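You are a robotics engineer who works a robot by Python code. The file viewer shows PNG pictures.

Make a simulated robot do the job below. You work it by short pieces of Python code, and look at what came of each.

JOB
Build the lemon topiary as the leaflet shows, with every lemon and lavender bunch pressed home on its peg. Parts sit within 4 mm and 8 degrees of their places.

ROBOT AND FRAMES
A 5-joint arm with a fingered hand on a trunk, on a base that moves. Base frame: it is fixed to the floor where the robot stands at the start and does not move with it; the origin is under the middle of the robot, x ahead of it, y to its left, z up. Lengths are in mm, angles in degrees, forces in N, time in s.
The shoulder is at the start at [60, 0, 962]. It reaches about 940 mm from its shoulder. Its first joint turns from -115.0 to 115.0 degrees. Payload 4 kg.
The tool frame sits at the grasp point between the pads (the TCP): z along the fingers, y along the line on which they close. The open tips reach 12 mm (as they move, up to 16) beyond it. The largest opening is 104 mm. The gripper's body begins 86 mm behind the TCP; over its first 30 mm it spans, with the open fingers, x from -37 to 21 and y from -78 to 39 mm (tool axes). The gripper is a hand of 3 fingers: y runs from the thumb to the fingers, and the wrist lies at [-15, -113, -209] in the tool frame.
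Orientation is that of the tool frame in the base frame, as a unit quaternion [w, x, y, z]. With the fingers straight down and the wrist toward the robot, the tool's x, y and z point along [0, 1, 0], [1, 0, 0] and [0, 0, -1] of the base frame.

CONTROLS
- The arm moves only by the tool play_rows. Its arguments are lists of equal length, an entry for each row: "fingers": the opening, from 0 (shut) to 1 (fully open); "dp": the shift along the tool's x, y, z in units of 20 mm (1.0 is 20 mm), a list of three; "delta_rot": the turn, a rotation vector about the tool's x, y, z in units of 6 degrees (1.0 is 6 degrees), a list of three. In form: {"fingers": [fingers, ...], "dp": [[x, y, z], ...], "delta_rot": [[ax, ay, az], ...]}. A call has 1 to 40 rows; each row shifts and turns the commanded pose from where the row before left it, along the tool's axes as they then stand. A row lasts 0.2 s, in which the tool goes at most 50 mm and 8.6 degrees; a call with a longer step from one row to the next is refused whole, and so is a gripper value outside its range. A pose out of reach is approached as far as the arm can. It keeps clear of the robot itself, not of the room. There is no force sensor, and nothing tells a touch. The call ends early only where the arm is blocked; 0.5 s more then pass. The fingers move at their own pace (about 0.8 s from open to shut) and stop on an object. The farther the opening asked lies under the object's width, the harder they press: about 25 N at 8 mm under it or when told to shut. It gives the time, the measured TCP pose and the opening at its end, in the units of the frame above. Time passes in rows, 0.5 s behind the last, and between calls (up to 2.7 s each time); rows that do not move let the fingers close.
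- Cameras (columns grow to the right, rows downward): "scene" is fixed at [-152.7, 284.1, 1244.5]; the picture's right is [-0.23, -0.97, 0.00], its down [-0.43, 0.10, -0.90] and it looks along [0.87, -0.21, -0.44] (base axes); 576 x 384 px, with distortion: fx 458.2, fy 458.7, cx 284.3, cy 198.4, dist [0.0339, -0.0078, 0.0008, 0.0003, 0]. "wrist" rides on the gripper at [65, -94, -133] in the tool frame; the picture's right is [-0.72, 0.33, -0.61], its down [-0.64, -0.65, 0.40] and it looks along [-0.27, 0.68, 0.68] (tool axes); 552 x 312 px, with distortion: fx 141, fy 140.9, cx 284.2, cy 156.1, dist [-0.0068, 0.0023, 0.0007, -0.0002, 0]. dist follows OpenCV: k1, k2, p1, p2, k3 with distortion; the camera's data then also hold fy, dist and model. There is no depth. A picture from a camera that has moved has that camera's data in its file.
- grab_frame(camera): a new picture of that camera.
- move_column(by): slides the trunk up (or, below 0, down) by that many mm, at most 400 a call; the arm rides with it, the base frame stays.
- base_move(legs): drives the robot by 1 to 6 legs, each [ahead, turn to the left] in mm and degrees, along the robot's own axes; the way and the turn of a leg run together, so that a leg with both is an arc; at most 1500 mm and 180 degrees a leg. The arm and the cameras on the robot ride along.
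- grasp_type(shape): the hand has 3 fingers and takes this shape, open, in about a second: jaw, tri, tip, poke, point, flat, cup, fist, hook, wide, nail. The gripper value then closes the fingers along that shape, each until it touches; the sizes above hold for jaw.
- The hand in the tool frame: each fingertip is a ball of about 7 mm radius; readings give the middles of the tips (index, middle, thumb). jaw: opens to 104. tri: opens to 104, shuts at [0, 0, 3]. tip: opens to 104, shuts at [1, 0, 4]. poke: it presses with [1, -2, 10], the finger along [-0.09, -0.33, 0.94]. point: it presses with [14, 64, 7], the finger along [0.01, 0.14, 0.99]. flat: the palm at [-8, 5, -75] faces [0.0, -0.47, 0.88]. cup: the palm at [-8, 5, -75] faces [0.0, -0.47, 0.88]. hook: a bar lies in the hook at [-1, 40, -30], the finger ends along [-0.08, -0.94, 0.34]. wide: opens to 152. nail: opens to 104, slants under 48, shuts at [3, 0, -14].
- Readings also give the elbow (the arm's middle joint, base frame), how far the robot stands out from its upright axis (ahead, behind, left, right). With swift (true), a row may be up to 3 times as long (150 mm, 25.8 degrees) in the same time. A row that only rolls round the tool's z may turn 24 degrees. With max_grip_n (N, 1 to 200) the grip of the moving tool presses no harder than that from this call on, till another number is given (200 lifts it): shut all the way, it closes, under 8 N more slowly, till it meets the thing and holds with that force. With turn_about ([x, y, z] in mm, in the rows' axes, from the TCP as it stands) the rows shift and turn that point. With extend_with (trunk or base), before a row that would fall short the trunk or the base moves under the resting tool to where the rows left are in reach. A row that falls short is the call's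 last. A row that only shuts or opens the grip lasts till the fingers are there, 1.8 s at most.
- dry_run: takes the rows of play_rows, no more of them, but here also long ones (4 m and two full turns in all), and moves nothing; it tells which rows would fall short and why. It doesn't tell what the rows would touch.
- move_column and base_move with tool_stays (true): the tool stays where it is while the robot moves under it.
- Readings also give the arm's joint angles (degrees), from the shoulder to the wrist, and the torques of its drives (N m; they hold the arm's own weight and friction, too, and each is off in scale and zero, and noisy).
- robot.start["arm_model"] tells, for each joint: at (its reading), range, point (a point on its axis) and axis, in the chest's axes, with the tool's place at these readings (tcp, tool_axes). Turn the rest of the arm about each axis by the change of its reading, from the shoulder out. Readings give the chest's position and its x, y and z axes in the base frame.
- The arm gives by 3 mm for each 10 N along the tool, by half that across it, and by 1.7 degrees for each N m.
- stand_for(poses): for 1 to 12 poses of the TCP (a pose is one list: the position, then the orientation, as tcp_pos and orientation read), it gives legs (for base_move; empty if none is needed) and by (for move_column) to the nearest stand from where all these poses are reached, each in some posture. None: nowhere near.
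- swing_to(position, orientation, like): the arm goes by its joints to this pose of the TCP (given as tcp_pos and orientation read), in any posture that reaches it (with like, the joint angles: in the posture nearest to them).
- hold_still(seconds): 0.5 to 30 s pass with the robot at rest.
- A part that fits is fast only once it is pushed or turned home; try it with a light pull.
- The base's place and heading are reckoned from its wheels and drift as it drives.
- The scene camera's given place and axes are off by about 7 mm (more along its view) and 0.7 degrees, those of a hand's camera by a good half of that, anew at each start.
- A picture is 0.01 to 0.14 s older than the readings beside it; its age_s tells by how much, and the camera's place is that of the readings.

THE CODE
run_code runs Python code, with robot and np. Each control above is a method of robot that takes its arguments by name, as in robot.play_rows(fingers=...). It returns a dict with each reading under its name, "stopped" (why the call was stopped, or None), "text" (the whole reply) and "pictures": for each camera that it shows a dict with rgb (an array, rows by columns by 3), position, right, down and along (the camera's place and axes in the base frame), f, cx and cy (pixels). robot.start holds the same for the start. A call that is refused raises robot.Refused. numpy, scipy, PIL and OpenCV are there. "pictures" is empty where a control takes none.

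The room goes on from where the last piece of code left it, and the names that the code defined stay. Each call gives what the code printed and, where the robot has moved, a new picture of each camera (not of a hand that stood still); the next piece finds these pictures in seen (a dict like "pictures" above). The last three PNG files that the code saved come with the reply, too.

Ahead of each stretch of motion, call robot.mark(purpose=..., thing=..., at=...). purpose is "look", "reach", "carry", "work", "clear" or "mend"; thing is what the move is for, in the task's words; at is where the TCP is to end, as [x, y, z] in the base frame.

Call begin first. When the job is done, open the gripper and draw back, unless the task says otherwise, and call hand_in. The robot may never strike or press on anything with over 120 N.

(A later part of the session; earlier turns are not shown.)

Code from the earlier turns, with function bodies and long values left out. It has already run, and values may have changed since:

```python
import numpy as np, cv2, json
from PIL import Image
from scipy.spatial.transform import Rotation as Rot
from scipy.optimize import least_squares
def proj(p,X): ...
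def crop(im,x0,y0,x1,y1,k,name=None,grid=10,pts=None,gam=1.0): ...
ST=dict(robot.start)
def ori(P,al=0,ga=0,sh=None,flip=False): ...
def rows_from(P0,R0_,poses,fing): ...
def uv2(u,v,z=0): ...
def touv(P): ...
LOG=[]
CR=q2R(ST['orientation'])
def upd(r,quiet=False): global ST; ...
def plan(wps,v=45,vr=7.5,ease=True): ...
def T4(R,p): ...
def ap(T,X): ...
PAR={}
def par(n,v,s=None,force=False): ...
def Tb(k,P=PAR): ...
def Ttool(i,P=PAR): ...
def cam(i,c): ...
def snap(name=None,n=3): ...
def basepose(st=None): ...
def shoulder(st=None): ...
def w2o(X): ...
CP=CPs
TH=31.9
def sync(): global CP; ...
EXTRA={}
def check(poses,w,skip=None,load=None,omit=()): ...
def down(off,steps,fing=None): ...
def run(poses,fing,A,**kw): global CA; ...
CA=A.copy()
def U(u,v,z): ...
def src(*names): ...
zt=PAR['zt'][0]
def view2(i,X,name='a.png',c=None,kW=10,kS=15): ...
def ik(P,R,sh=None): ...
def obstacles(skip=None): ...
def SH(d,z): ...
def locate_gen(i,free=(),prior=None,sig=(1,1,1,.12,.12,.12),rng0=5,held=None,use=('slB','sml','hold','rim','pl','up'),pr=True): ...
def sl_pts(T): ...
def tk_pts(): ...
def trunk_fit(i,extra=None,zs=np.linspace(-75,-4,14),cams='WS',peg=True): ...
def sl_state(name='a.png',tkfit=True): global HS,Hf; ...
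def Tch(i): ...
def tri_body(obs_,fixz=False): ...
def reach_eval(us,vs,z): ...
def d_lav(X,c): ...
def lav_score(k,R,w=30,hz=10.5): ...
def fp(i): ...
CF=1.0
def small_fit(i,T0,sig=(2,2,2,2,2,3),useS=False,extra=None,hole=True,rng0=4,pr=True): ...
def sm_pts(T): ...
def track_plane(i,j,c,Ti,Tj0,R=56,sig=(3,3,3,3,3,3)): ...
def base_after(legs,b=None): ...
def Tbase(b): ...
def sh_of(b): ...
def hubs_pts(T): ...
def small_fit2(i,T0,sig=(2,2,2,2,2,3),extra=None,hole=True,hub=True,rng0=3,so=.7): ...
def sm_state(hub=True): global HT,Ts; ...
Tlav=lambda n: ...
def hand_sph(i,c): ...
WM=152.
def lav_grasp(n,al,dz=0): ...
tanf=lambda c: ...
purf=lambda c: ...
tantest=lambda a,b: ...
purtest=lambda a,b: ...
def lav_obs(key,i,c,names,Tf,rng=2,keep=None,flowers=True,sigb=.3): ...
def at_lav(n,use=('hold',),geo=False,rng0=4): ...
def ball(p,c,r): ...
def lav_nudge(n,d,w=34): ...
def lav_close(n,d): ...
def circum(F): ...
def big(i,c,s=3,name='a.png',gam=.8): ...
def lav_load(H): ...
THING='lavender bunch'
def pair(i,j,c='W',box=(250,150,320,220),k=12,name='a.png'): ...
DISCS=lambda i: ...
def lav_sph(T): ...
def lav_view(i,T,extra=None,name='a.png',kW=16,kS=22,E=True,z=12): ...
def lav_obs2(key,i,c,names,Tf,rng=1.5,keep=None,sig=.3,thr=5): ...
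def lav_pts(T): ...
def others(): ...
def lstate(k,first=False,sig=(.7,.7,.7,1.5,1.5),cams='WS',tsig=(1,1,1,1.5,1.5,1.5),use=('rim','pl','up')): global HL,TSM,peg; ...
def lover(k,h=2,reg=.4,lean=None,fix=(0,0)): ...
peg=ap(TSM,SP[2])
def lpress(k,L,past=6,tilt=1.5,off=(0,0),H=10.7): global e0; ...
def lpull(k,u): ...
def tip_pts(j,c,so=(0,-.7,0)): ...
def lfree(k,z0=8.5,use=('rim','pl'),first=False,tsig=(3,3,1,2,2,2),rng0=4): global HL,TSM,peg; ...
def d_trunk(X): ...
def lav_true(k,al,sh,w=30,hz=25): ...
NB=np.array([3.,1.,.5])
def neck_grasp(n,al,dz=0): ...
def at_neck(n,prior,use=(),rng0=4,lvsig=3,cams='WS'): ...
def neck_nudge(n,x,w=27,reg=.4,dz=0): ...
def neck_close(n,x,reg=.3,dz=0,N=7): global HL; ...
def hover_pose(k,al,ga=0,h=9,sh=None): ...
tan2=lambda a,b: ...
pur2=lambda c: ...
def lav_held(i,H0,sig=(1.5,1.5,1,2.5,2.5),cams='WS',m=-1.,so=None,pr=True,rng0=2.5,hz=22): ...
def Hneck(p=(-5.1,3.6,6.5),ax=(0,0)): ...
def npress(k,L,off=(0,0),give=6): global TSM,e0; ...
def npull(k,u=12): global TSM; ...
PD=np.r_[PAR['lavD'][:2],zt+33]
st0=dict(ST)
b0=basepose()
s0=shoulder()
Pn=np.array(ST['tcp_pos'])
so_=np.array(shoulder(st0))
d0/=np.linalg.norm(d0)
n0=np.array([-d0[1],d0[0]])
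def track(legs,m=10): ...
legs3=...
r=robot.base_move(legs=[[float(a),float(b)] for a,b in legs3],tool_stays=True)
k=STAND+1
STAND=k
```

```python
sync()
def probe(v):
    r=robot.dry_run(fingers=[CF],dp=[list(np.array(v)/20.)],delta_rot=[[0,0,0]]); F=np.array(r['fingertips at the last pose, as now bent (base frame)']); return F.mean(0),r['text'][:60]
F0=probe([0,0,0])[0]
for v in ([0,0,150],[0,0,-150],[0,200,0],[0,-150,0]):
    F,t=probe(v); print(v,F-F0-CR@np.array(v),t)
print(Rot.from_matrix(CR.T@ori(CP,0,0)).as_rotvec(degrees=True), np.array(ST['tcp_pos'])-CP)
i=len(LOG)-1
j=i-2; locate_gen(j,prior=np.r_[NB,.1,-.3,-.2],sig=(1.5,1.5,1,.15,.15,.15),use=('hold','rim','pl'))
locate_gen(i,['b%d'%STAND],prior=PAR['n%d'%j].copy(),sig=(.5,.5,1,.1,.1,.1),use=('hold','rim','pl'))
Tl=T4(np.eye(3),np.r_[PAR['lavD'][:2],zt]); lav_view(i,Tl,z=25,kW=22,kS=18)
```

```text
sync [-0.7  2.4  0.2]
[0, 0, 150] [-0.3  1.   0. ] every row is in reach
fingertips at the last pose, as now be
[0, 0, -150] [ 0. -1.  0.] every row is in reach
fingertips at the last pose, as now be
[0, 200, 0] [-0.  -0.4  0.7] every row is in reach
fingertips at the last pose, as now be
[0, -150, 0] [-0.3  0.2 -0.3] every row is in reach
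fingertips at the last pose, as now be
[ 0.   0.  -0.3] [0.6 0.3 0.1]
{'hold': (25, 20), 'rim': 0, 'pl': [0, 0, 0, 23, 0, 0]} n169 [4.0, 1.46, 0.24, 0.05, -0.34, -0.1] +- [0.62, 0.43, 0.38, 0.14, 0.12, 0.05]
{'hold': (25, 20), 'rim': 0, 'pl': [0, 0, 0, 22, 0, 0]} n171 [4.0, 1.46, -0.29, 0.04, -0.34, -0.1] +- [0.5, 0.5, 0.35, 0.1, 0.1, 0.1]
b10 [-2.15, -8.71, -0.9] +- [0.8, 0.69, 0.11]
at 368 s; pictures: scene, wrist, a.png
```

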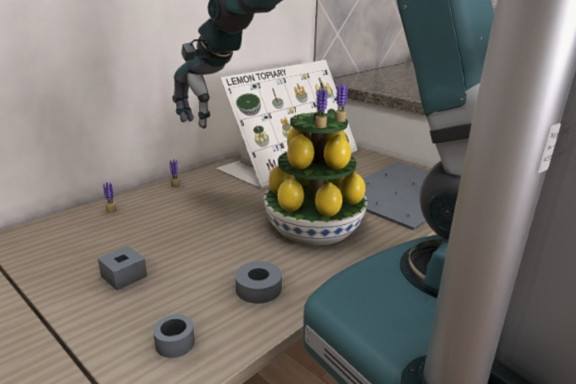

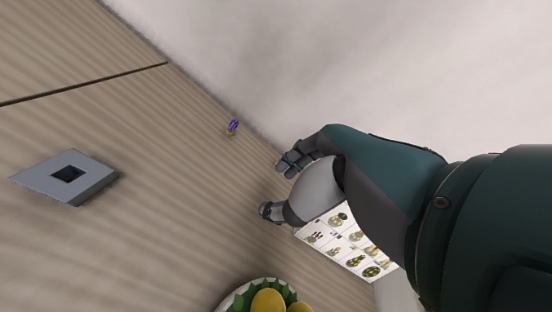

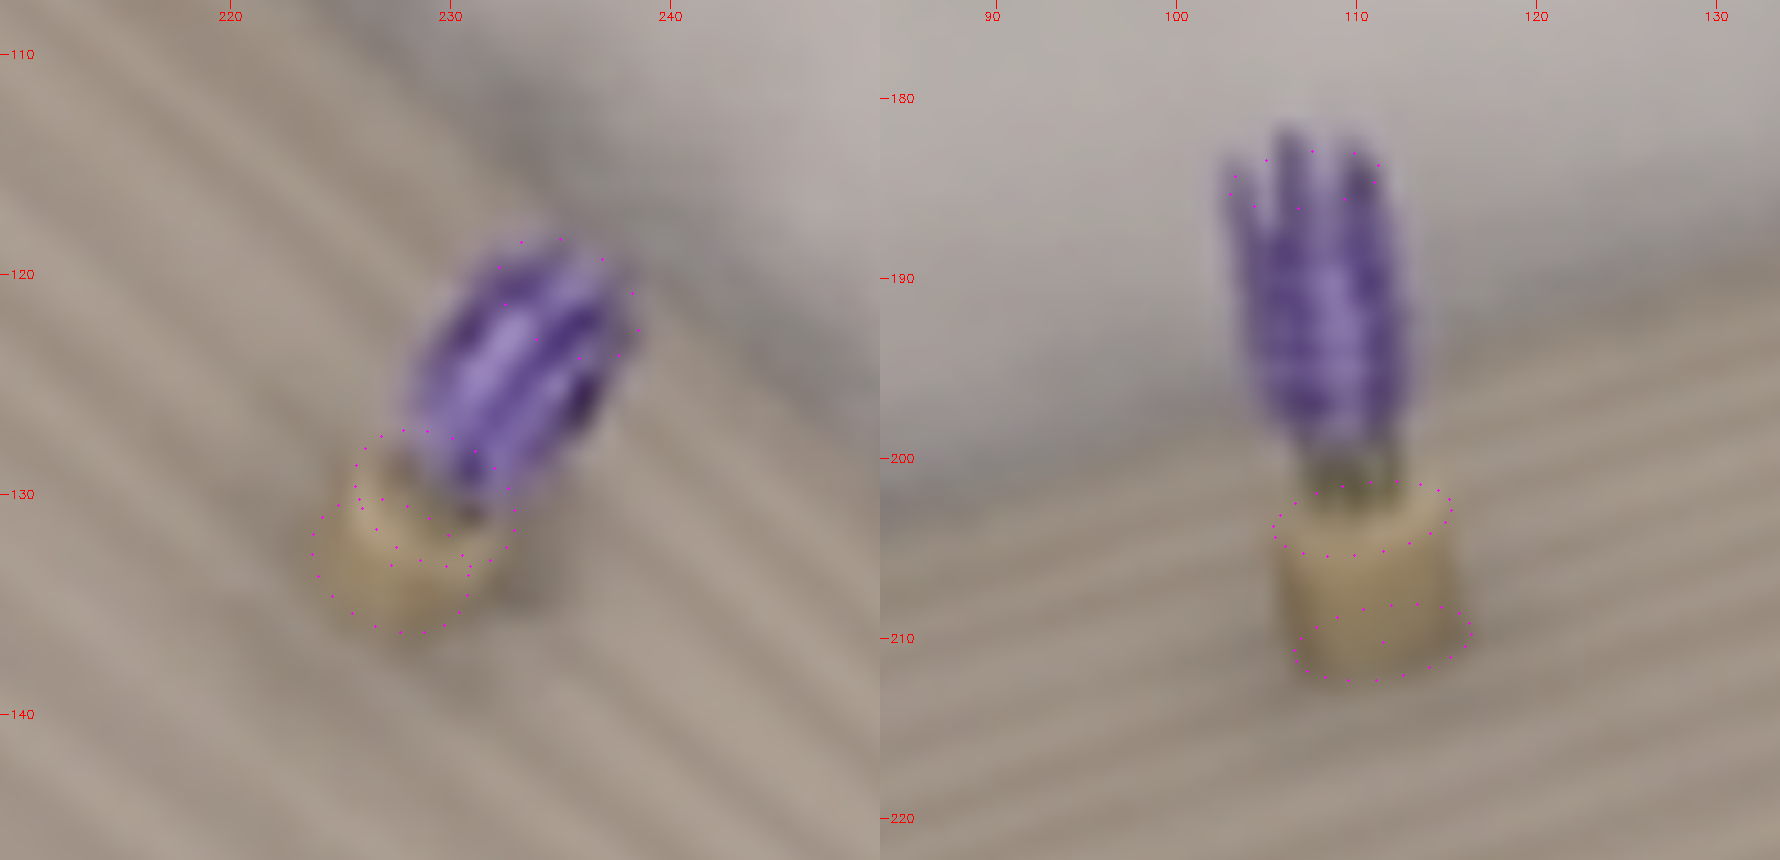

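```python
V=np.array([[0,0,200],[0,0,-200],[0,210,0],[0,-170,0],[0,150,150],[0,-120,-170],[0,130,-150],[0,-130,160]],float)
G=np.array([probe(v)[0] for v in V]); Vc=V-V.mean(0); Gc=G-G.mean(0)
Rn=Rot.align_vectors(Gc,Vc)[0].as_matrix(); print(Rot.from_matrix(CR.T@Rn).as_rotvec(degrees=True),np.abs(Gc-Vc@Rn.T).max())
CR=Rn; sync()
print(list(obstacles()))
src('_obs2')
# the table's back edge in the wrist picture next to bunch A
j=162; p=cam(j,'W'); X=np.array([uv2(u,v,zt) for u in(1040,1050,1060,1070) for v in np.arange(-400,100,20)])
crop(p,190,0,330,140,7,'a.png',pts=proj(p,X),gam=.9);
p=cam(len(LOG)-1,'S'); crop(p,40,150,240,230,9,'b.png',pts=proj(p,X),gam=.9);
```

```text
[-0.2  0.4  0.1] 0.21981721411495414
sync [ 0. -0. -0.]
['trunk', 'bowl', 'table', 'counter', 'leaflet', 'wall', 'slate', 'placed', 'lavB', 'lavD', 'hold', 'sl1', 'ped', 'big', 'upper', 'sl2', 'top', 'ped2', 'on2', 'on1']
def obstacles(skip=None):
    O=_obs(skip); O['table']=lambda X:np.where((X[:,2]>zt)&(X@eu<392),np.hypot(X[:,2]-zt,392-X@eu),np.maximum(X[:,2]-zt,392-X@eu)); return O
at 368 s; pictures: scene, wrist, a.png, b.png
```

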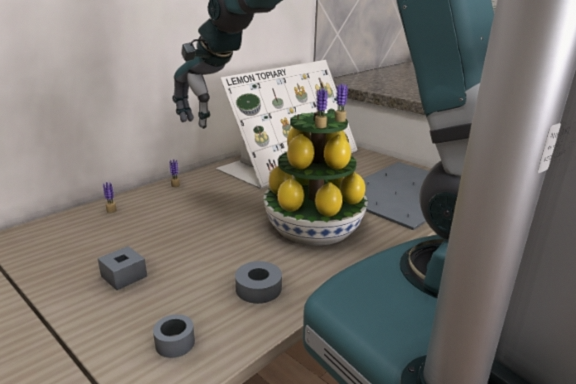

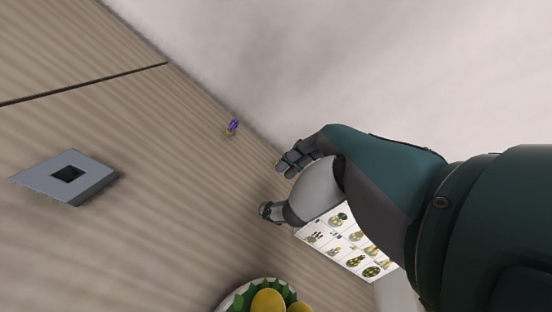

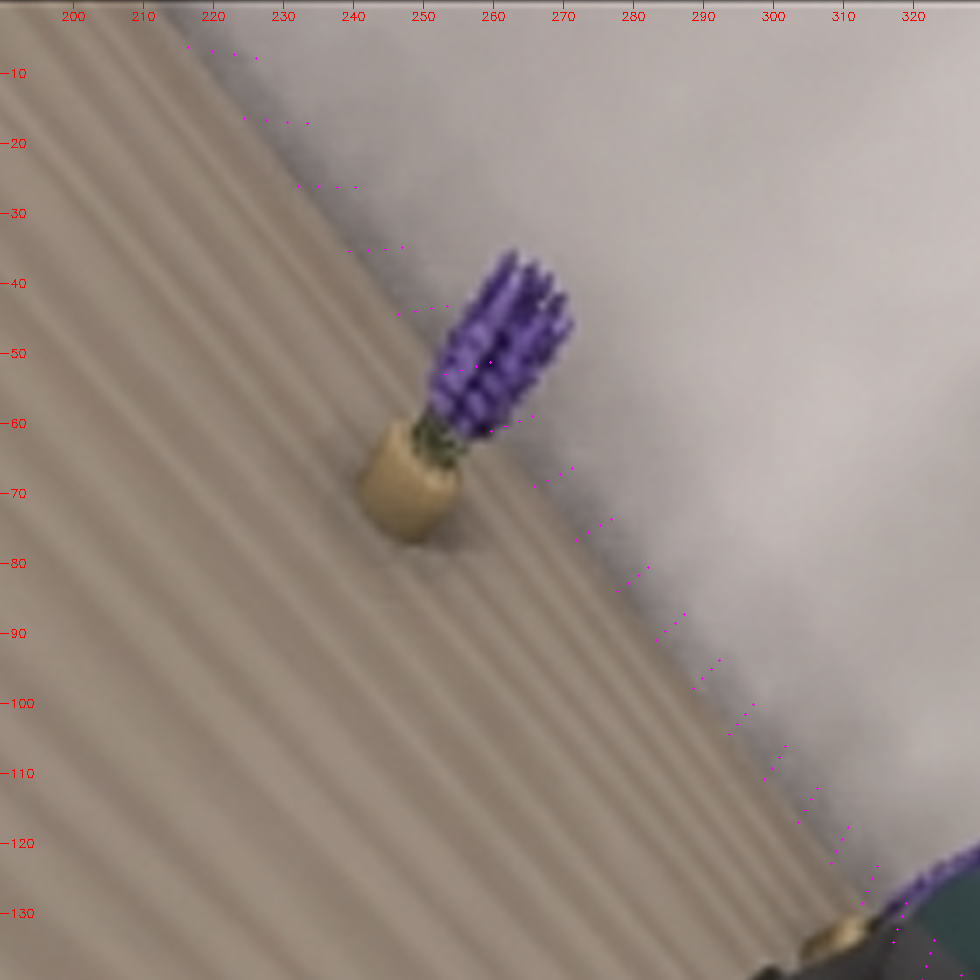

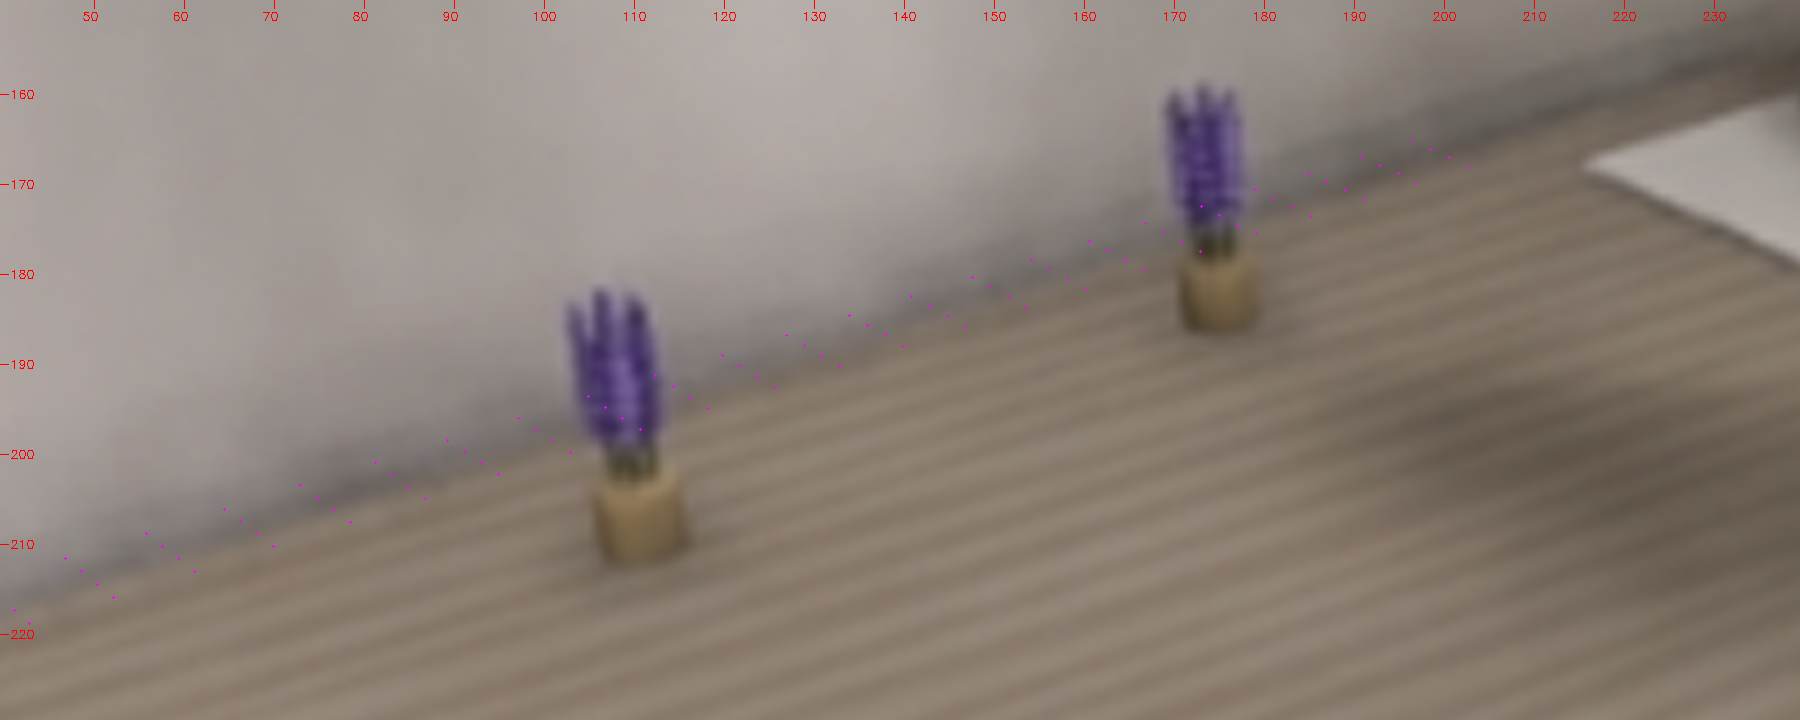

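```python
NB=np.array([3.8,1.5,.3]); FTC=np.array([-4.9,2.8,6.3])
PD,RD_=neck_grasp('D',0,dz=6)
back=lambda P,d:P-d*np.r_[(P-shoulder())[:2]/np.linalg.norm((P-shoulder())[:2]),0]
wps=[(back(PD,60)+[0,0,135],0,0),(back(PD,2)+[0,0,75],0,0),(back(PD,2)+[0,0,40],0,0),(back(PD,2),0,0)]
poses,A=plan(wps,v=30); n=len(poses)
for j in range(n): print(j,touv(ap(Tb(STAND),poses[j][0])[:2]).round(),poses[j][0][2].round(),check(poses[max(j-1,0):j+1],44),ik(*poses[j])['d'])
t=robot.dry_run(**rows_from(CP,CR,poses,[CF]*n))['text']; print(t[:100])
if t.startswith('every row'):
    robot.mark(purpose='reach',thing=THING,at=(PD-[0,0,6]).round(1).tolist())
    r=run(poses,44/WM,A); snap('around lavender D')
    x,H=at_neck('D',np.r_[NB,.05,-.3,-.1],rng0=5)
```

```text
0 [ 781. -187.] 978.0 {} 499
1 [ 801. -167.] 973.0 {} 517
2 [ 823. -148.] 965.0 {} 535
3 [ 845. -131.] 954.0 {} 554
4 [ 867. -117.] 941.0 {} 574
5 [ 890. -105.] 927.0 {} 593
6 [913. -95.] 910.0 {} 613
7 [937. -90.] 893.0 {'wall': 55} 634
8 [958. -88.] 873.0 {'wall': 33, 'lavD': 54} 653
9 [967. -88.] 846.0 {'wall': 24, 'lavD': 29} 658
10 [967. -88.] 816.0 {'wall': 24, 'lavD': 6} 657
11 [967. -88.] 786.0 {'table': 37, 'wall': 24, 'lavD': 5} 656
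12 [967. -88.] 777.0 {'table': 28, 'wall': 24, 'lavD': 5} 656
every row is in reach
fingertips at the last pose, as now bent (base frame): [[880.0, 470.0, 773.0],
t 370.6 stop None tcp [863.1 445.8 777.4] err [ 0.5 -1.9  0.1] rot err [-0.21, 0.1, 0.01] w 42.8 q [-17.3, 64.5, 0.0, 52.2, 0.0, 26.5, 0.0] chest [224.6, -78.0, 999.8]
(30, 4) moved [-2.5  0.5] neck in tool [-1.1  3.  12.3] off [3.8 0.2 6. ] in base [-2.3  3.1 -6. ]
at 371 s; pictures: scene, wrist, a.png
```

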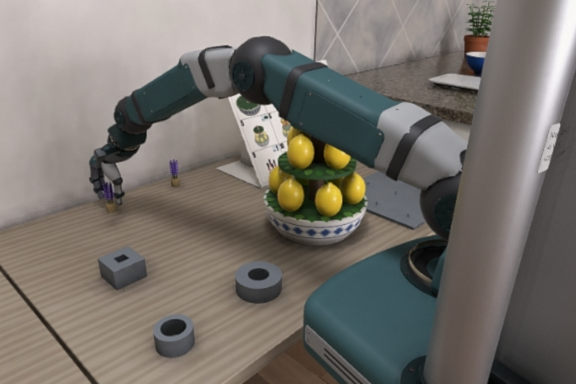

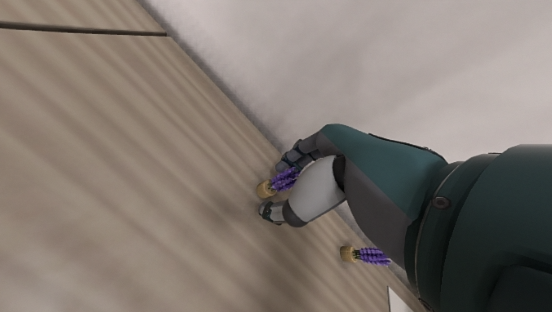

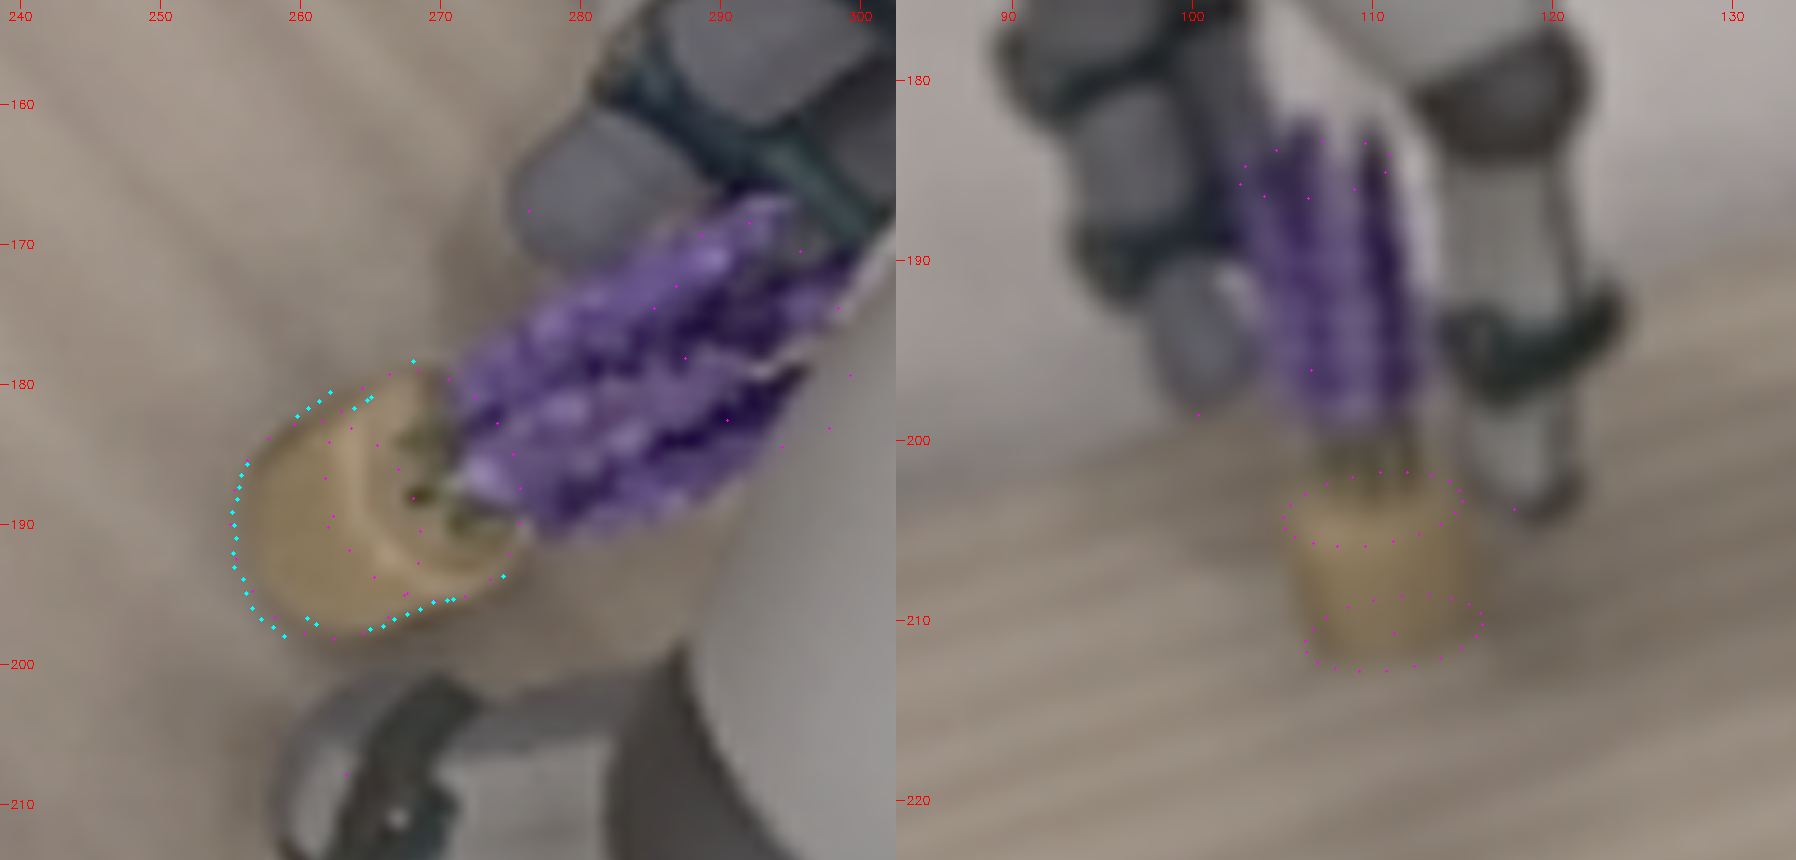

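```python
x,H=neck_nudge('D',x)
if np.linalg.norm(x-FTC)<3.2:
    Image.open('a.png').save('b.png'); x,H=neck_close('D',x)
```

```text
shift [-2.1  2.3 -6. ]
t 371.5 stop None tcp [861.  448.9 771.6] err [ 0.5 -1.1  0.3] rot err [-0.06, 0.15, -0.11] w 31.3 q [-17.5, 65.1, 0.0, 52.0, 0.0, 26.1, 0.3] chest [224.6, -78.0, 999.8]
(14, 2) moved [-2.   0.8] neck in tool [-5.3  3.5  7.4] off [-0.4  0.7  1.1] in base [ 0.8  0.2 -1.1]
shift [ 1.  -0.2 -1.1]
t 373.6 stop None tcp [862.9 449.3 771.2] err [ 1.4 -0.6  1. ] rot err [-0.06, 0.15, -0.06] w 15.5 q [-17.5, 65.4, 0.0, 51.6, 0.0, 26.1, 0.2] chest [224.6, -78.1, 999.8]
[[5.9, 11.4, 2.5], [-10.3, 13.2, 3.3], [1.0, -12.1, 2.7]] 15.5 (array([-3.4,  1.1]), np.float64(13.9))
(22, 0) moved [-1.5 -0.3] neck in tool [-5.1  2.6  6.4] off [-0.2 -0.2  0.1] in base [-0.1 -0.3 -0.1]
at 374 s; pictures: scene, wrist, b.png, a.png
```

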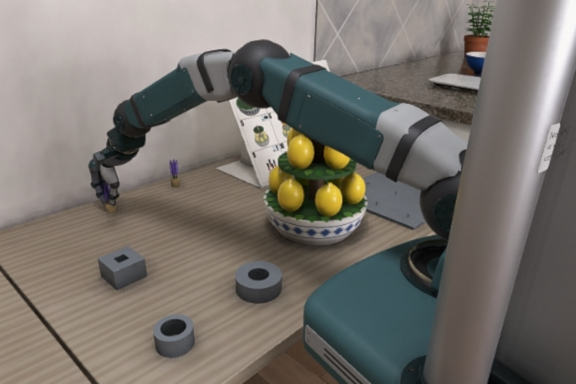

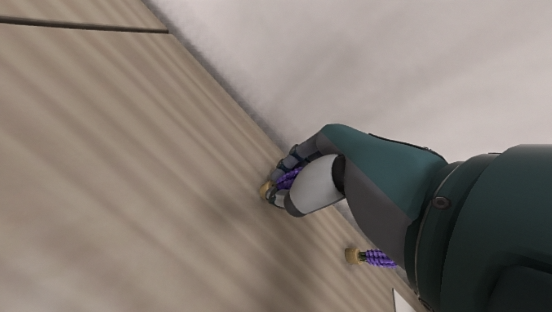

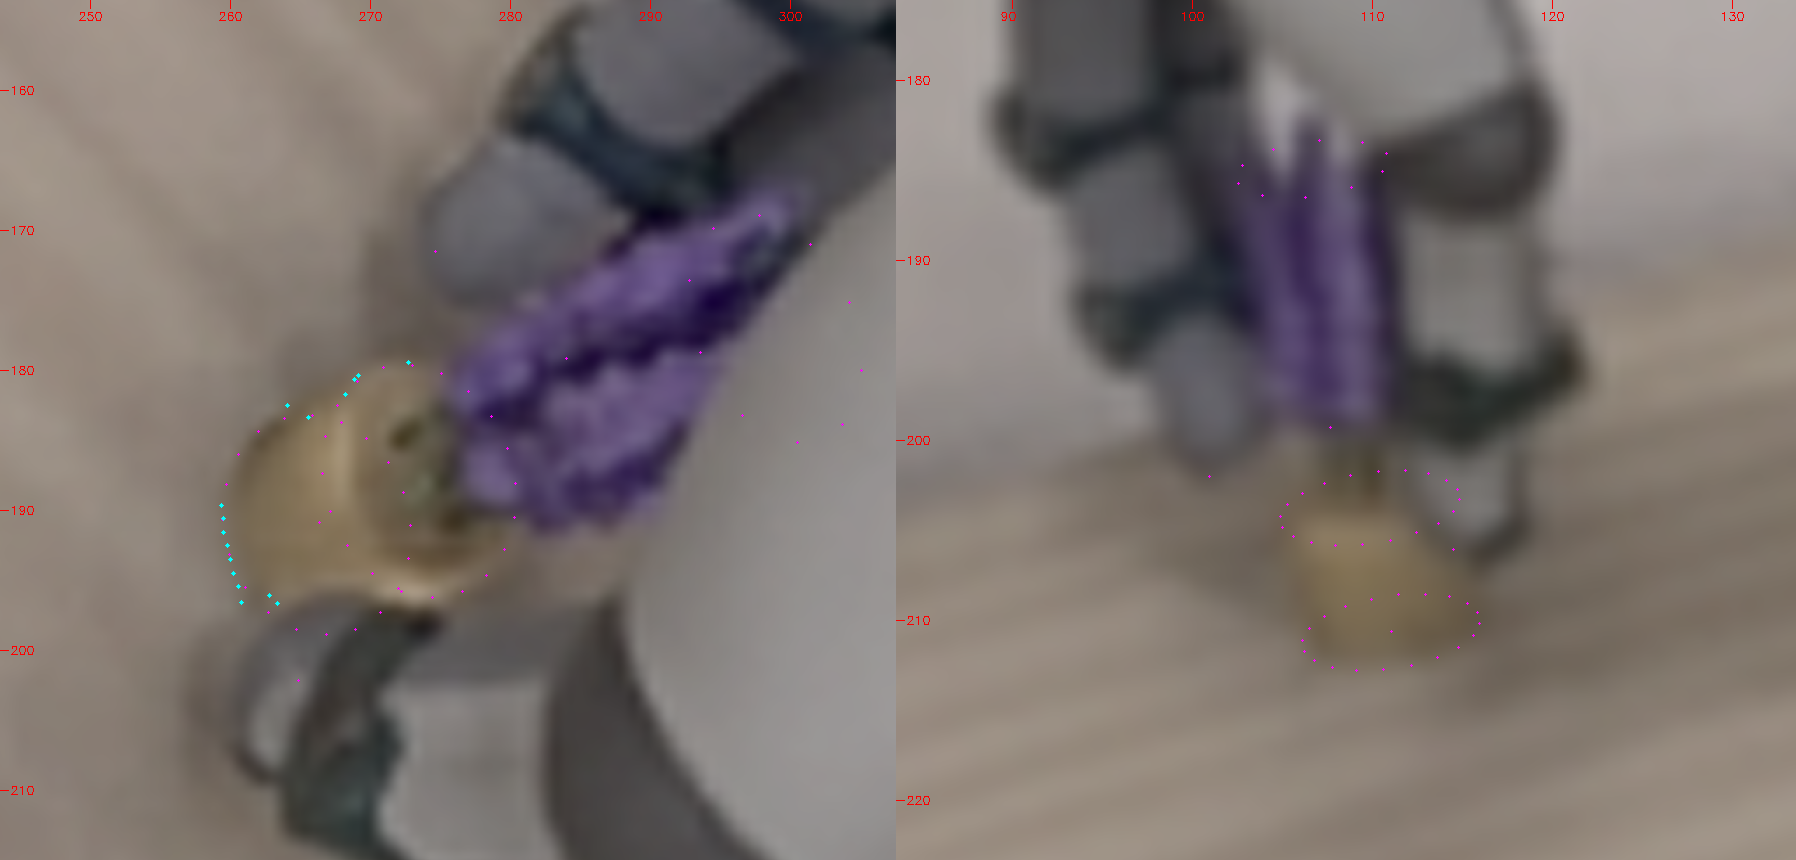

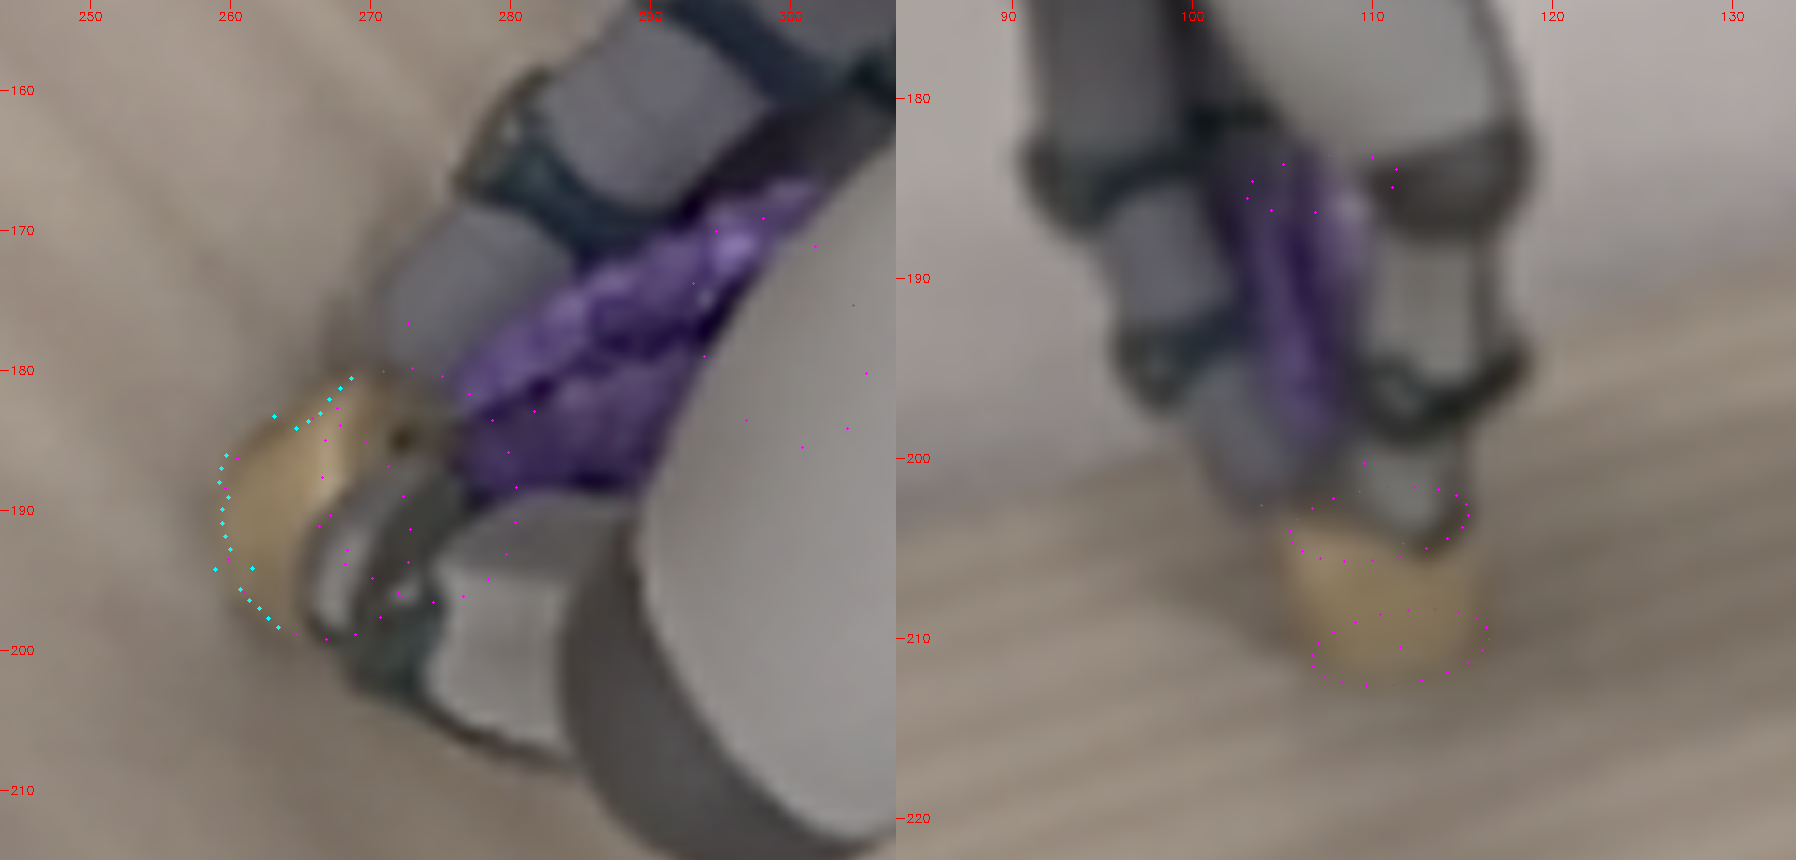

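```python
EXTRA.pop('lavD',None); HL=Hneck((-5.2,2.9,6.5))
NSK=np.array([4.3,2.,-.3])
w=hover_pose(3,-1,h=10); print(w,touv(ap(Tb(STAND),w[0])[:2]))
wps=[(CP+[0,0,15],*CA),(back(CP,6)+[0,0,70],*CA),(U(800,-230,985),0,0),(U(668,-375,1068),-1,0),(w[0]+[0,0,30],-1,0),w]
poses,A=plan(wps,v=32); n=len(poses); c=check(poses,12,load=lav_load(HL)); print(n,c)
for j in range(1,n): print(j,touv(ap(Tb(STAND),poses[j][0])[:2]).round(),poses[j][0][2].round(),check(poses[j-1:j+1],12,load=lav_load(HL)),ik(*poses[j])['q2'])
t=robot.dry_run(**rows_from(CP,CR,poses,[CF]*n))['text']; print(t[:100])
if t.startswith('every row') and min(v for k_,v in c.items() if 'table' not in k_)>8:
    robot.mark(purpose='carry',thing=THING,at=(w[0]-[0,0,20.7]).round(1).tolist())
    r=run(poses,CF,A); print(r['fingertips'],circum(np.array(r['fingertips']))); base=np.array(r['joint torques']); snap('lavender D over peg')
    TSM=T4(Rot.from_euler('z',31.2,degrees=True).as_matrix(),[699.7,-1.8,979.9])
    L=lstate(3,first=True,sig=(1.2,1.2,1.5,4,4),tsig=(2,2,1,1.5,1.5,2))
    Image.open('a.png').save('b.png')
    i=len(LOG)-1; view2(i,np.vstack([sm_pts(TSM),lav_pts(Ttool(i)@HL)]),c=ap(TSM,[0,0,20]),kW=8,kS=10)
```

```text
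(array([ 737.7,   -1.5, 1033.8]), -1, 0) [ 618.7 -397.8]
22 {'trunk': 20, '*trunk': 19, 'table': 36, '*table': 7, 'wall': 33, '*upper': 41, '*sl2': 55, 'top': 42, '*top': 13, 'on2': 18, '*on2': 33, 'on1': 36}
1 [965. -86.] 816.0 {'table': 36, '*table': 7, 'wall': 33} 61
2 [960. -87.] 846.0 {'*table': 38, 'wall': 35} 57
3 [947. -95.] 873.0 {'wall': 40} 52
4 [ 930. -109.] 894.0 {'wall': 53} 47
5 [ 911. -126.] 911.0 {} 42
6 [ 891. -144.] 926.0 {} 37
7 [ 870. -162.] 940.0 {} 33
8 [ 850. -181.] 952.0 {} 29
9 [ 830. -201.] 965.0 {} 25
10 [ 810. -220.] 978.0 {} 21
11 [ 791. -239.] 992.0 {} 17
12 [ 773. -259.] 1007.0 {} 14
13 [ 756. -280.] 1022.0 {} 11
14 [ 739. -301.] 1037.0 {} 8
15 [ 721. -322.] 1050.0 {} 5
16 [ 701. -343.] 1060.0 {} 3
17 [ 680. -364.] 1067.0 {'*top': 54} 0
18 [ 656. -383.] 1068.0 {'*trunk': 56, '*top': 48} -2
19 [ 628. -395.] 1066.0 {'trunk': 48, '*trunk': 38, '*top': 46, 'on2': 36, '*on2': 42, 'on1': 49} -6
20 [ 619. -398.] 1043.0 {'trunk': 27, '*trunk': 23, '*upper': 49, 'top': 51, '*top': 23, 'on2': 18, '*on2': 33, 'on1': 39} -6
21 [ 619. -398.] 1034.0 {'trunk': 20, '*trunk': 19, '*upper': 41, '*sl2': 55, 'top': 42, '*top': 13, 'on2': 18, '*on2': 33, 'on1': 36} -6
every row is in reach
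fingertips at the last pose, as now bent (base frame): [[749.0, 6.0, 1031.0], 
t 378.4 stop None tcp [ 737.2   -1.4 1034. ] err [-0.5  0.1  0.2] rot err [0.19, -0.1, -0.11] w 12.3 q [17.3, -5.7, 0.0, 117.7, 0.0, 30.9, -1.3] chest [224.6, -78.2, 999.8]
[[5.9, 12.7, 4.3], [-10.3, 13.2, 3.3], [0.2, -11.4, 1.4]] (array([-2.5,  2. ]), np.float64(13.6))
{'rim': 56, 'pl': [0, 25, 0, 16, 22, 0], 'up': [21, 0, 0, 29]} n175 [5.33, 1.94, -0.12, 0.39, -0.42, -0.02] +- [0.4, 0.3, 0.51, 0.08, 0.1, 0.12]
(50, 0) 67 0 [(0, 7, [-0.2, 0.1])] [ 0.1 -1.3  0.7] ts175 [-0.24, 0.31, -0.63, -0.26, -0.04, -0.12] +- [0.1, 0.12, 0.27, 0.22, 0.16, 0.63]
[(24, 2, 8), (6, 3, 8)] [ 0.1 -1.4  0.6] lh175 [-0.19, 0.65, -0.89, 2.23, 2.04, -0.0] +- [0.43, 0.69, 0.75, 2.47, 1.5, 0.01]
neck in tool [-5.2  2.4  7.4] axis [2.  2.2] tips (array([-2.5,  2. ]), np.float64(13.6))
HOLE - PEG [-1.  -1.2 10. ] in tier [-1.5 -0.6 10. ] lean [2.2 3.4] tier {'top': array([699.3,  -1.7, 979.3]), 'lean': array([-0.2,  0.2]), 'yaw': 31.1} peg [740.3 -11.8 990.1] F [0. 0. 0.]
at 378 s; pictures: scene, wrist, b.png, a.png
```

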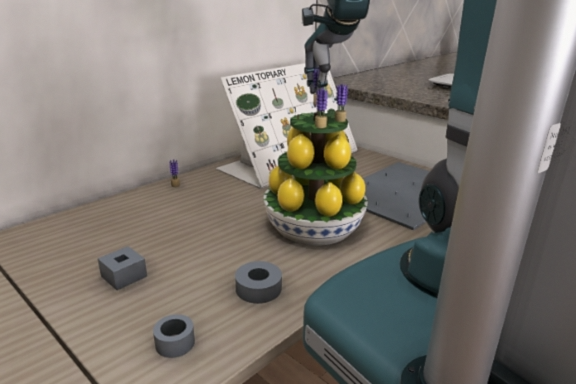

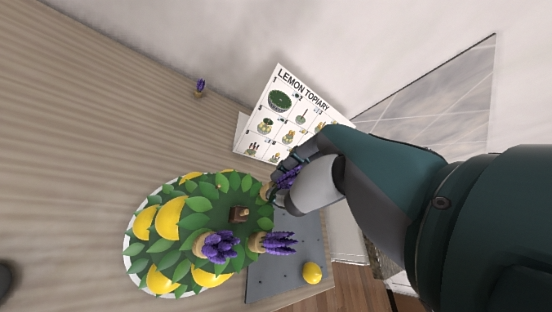

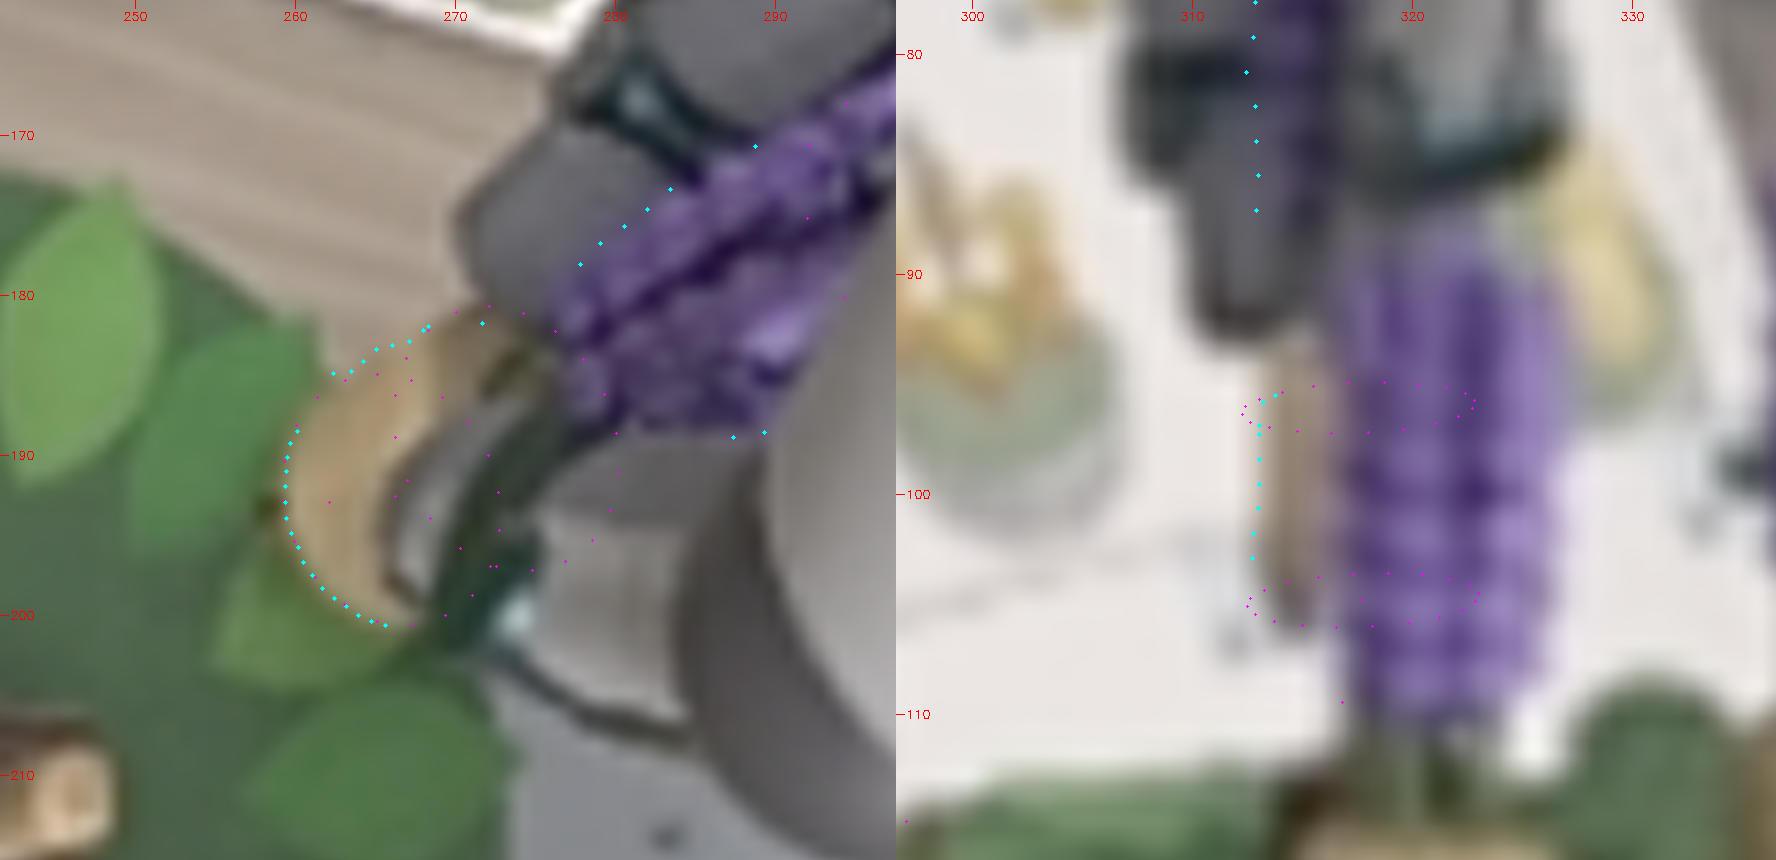

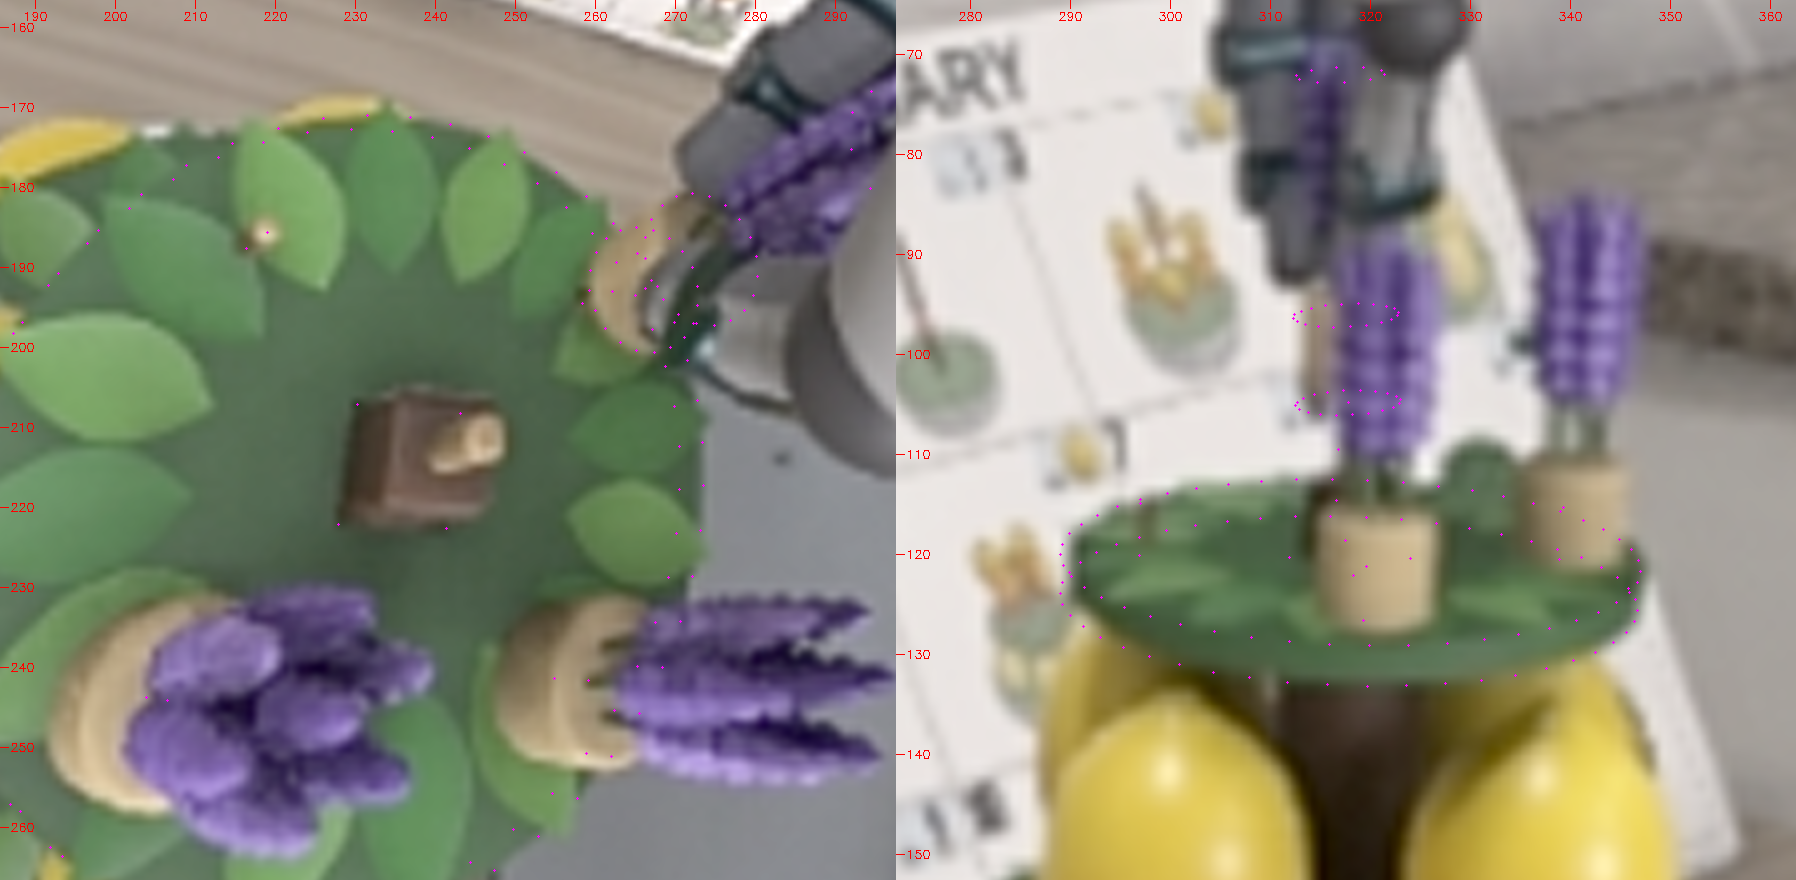

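```python
L=lover(3,h=2.5,reg=.3)
d=(Ttool(len(LOG)-1)@HL)[:3,3]-peg
if np.linalg.norm(d[:2])<1.6:
    Image.open('a.png').save('b.png')
    down(-.7*d[:2],[1.5,L[2]+2,L[2]+5.5]); snap('entered'); L=lstate(3)
```

```text
shift [ 0.8  1.3 -7.5] [0. 0.]
t 379.1 stop None tcp [ 738.3   -0.5 1026.2] err [-0.2 -0.3 -0.1] rot err [0.19, -0.1, -0.27] w 12.3 q [17.2, -5.3, 0.0, 118.5, 0.0, 29.7, -1.2] chest [224.6, -78.2, 999.8]
{'rim': 55, 'pl': [0, 25, 0, 17, 22, 0], 'up': [20, 0, 0, 29]} n176 [5.04, 2.38, -0.54, 0.4, -0.45, -0.03] +- [0.24, 0.21, 0.43, 0.06, 0.06, 0.07]
(50, 0) 65 0 [(0, 7, [-0.2, -0.3])] [ 0.1 -1.4  0.5] ts176 [0.06, 0.03, 0.19, 0.02, -0.01, -0.18] +- [0.09, 0.12, 0.26, 0.23, 0.16, 0.6]
[(22, 2, 7), (9, 4, 8)] [ 0.1 -1.6  0.8] lh176 [-0.09, 0.15, 0.81, 1.57, -0.02, 0.0] +- [0.28, 0.38, 0.44, 1.17, 0.88, 0.01]
neck in tool [-5.3  2.5  6.6] axis [2.  3.8] tips (array([-2.5,  2. ]), np.float64(13.6))
HOLE - PEG [-1.  -0.4  3.5] in tier [-1.   0.2  3.5] lean [3.9 3.6] tier {'top': array([699.4,  -1.6, 979.5]), 'lean': array([-0.2,  0.2]), 'yaw': 30.9} peg [740.3 -11.8 990.3] F [-0.5 -0.8  0.7]
t 380.0 stop None tcp [ 740.2   -0.5 1017.6] err [ 1.1 -0.6  0.3] rot err [0.19, -0.1, -0.3] w 12.8 q [17.2, -4.5, 0.0, 119.4, 0.0, 28.1, -1.3] chest [224.7, -78.2, 999.8]
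{'rim': 54, 'pl': [0, 25, 0, 16, 22, 0], 'up': [19, 0, 0, 29]} n177 [4.46, 2.06, 0.31, 0.41, -0.47, -0.07] +- [0.23, 0.2, 0.42, 0.05, 0.06, 0.07]
(49, 0) 64 0 [(0, 7, [-0.3, -0.5])] [-0.  -1.5  0.4] ts177 [0.15, 0.04, 0.03, 0.14, -0.01, -0.13] +- [0.09, 0.12, 0.24, 0.23, 0.16, 0.58]
[(22, 2, 8), (14, 3, 8)] [ 0.1 -1.6  0.8] lh177 [0.3, 0.2, 1.12, 1.32, -0.4, -0.0] +- [0.27, 0.39, 0.39, 1.12, 0.84, 0.01]
neck in tool [-5.   2.5  5.5] axis [1.6 5.1] tips (array([-2.5,  2. ]), np.float64(13.6))
HOLE - PEG [-0.2 -0.  -4.8] in tier [-0.1  0.1 -4.8] lean [5.2 3.4] tier {'top': array([699.5,  -1.5, 979.5]), 'lean': array([-0.1,  0.1]), 'yaw': 30.8} peg [740.4 -11.9 990.3] F [-0.4 -1.   0.7]
at 380 s; pictures: scene, wrist, b.png, a.png
```

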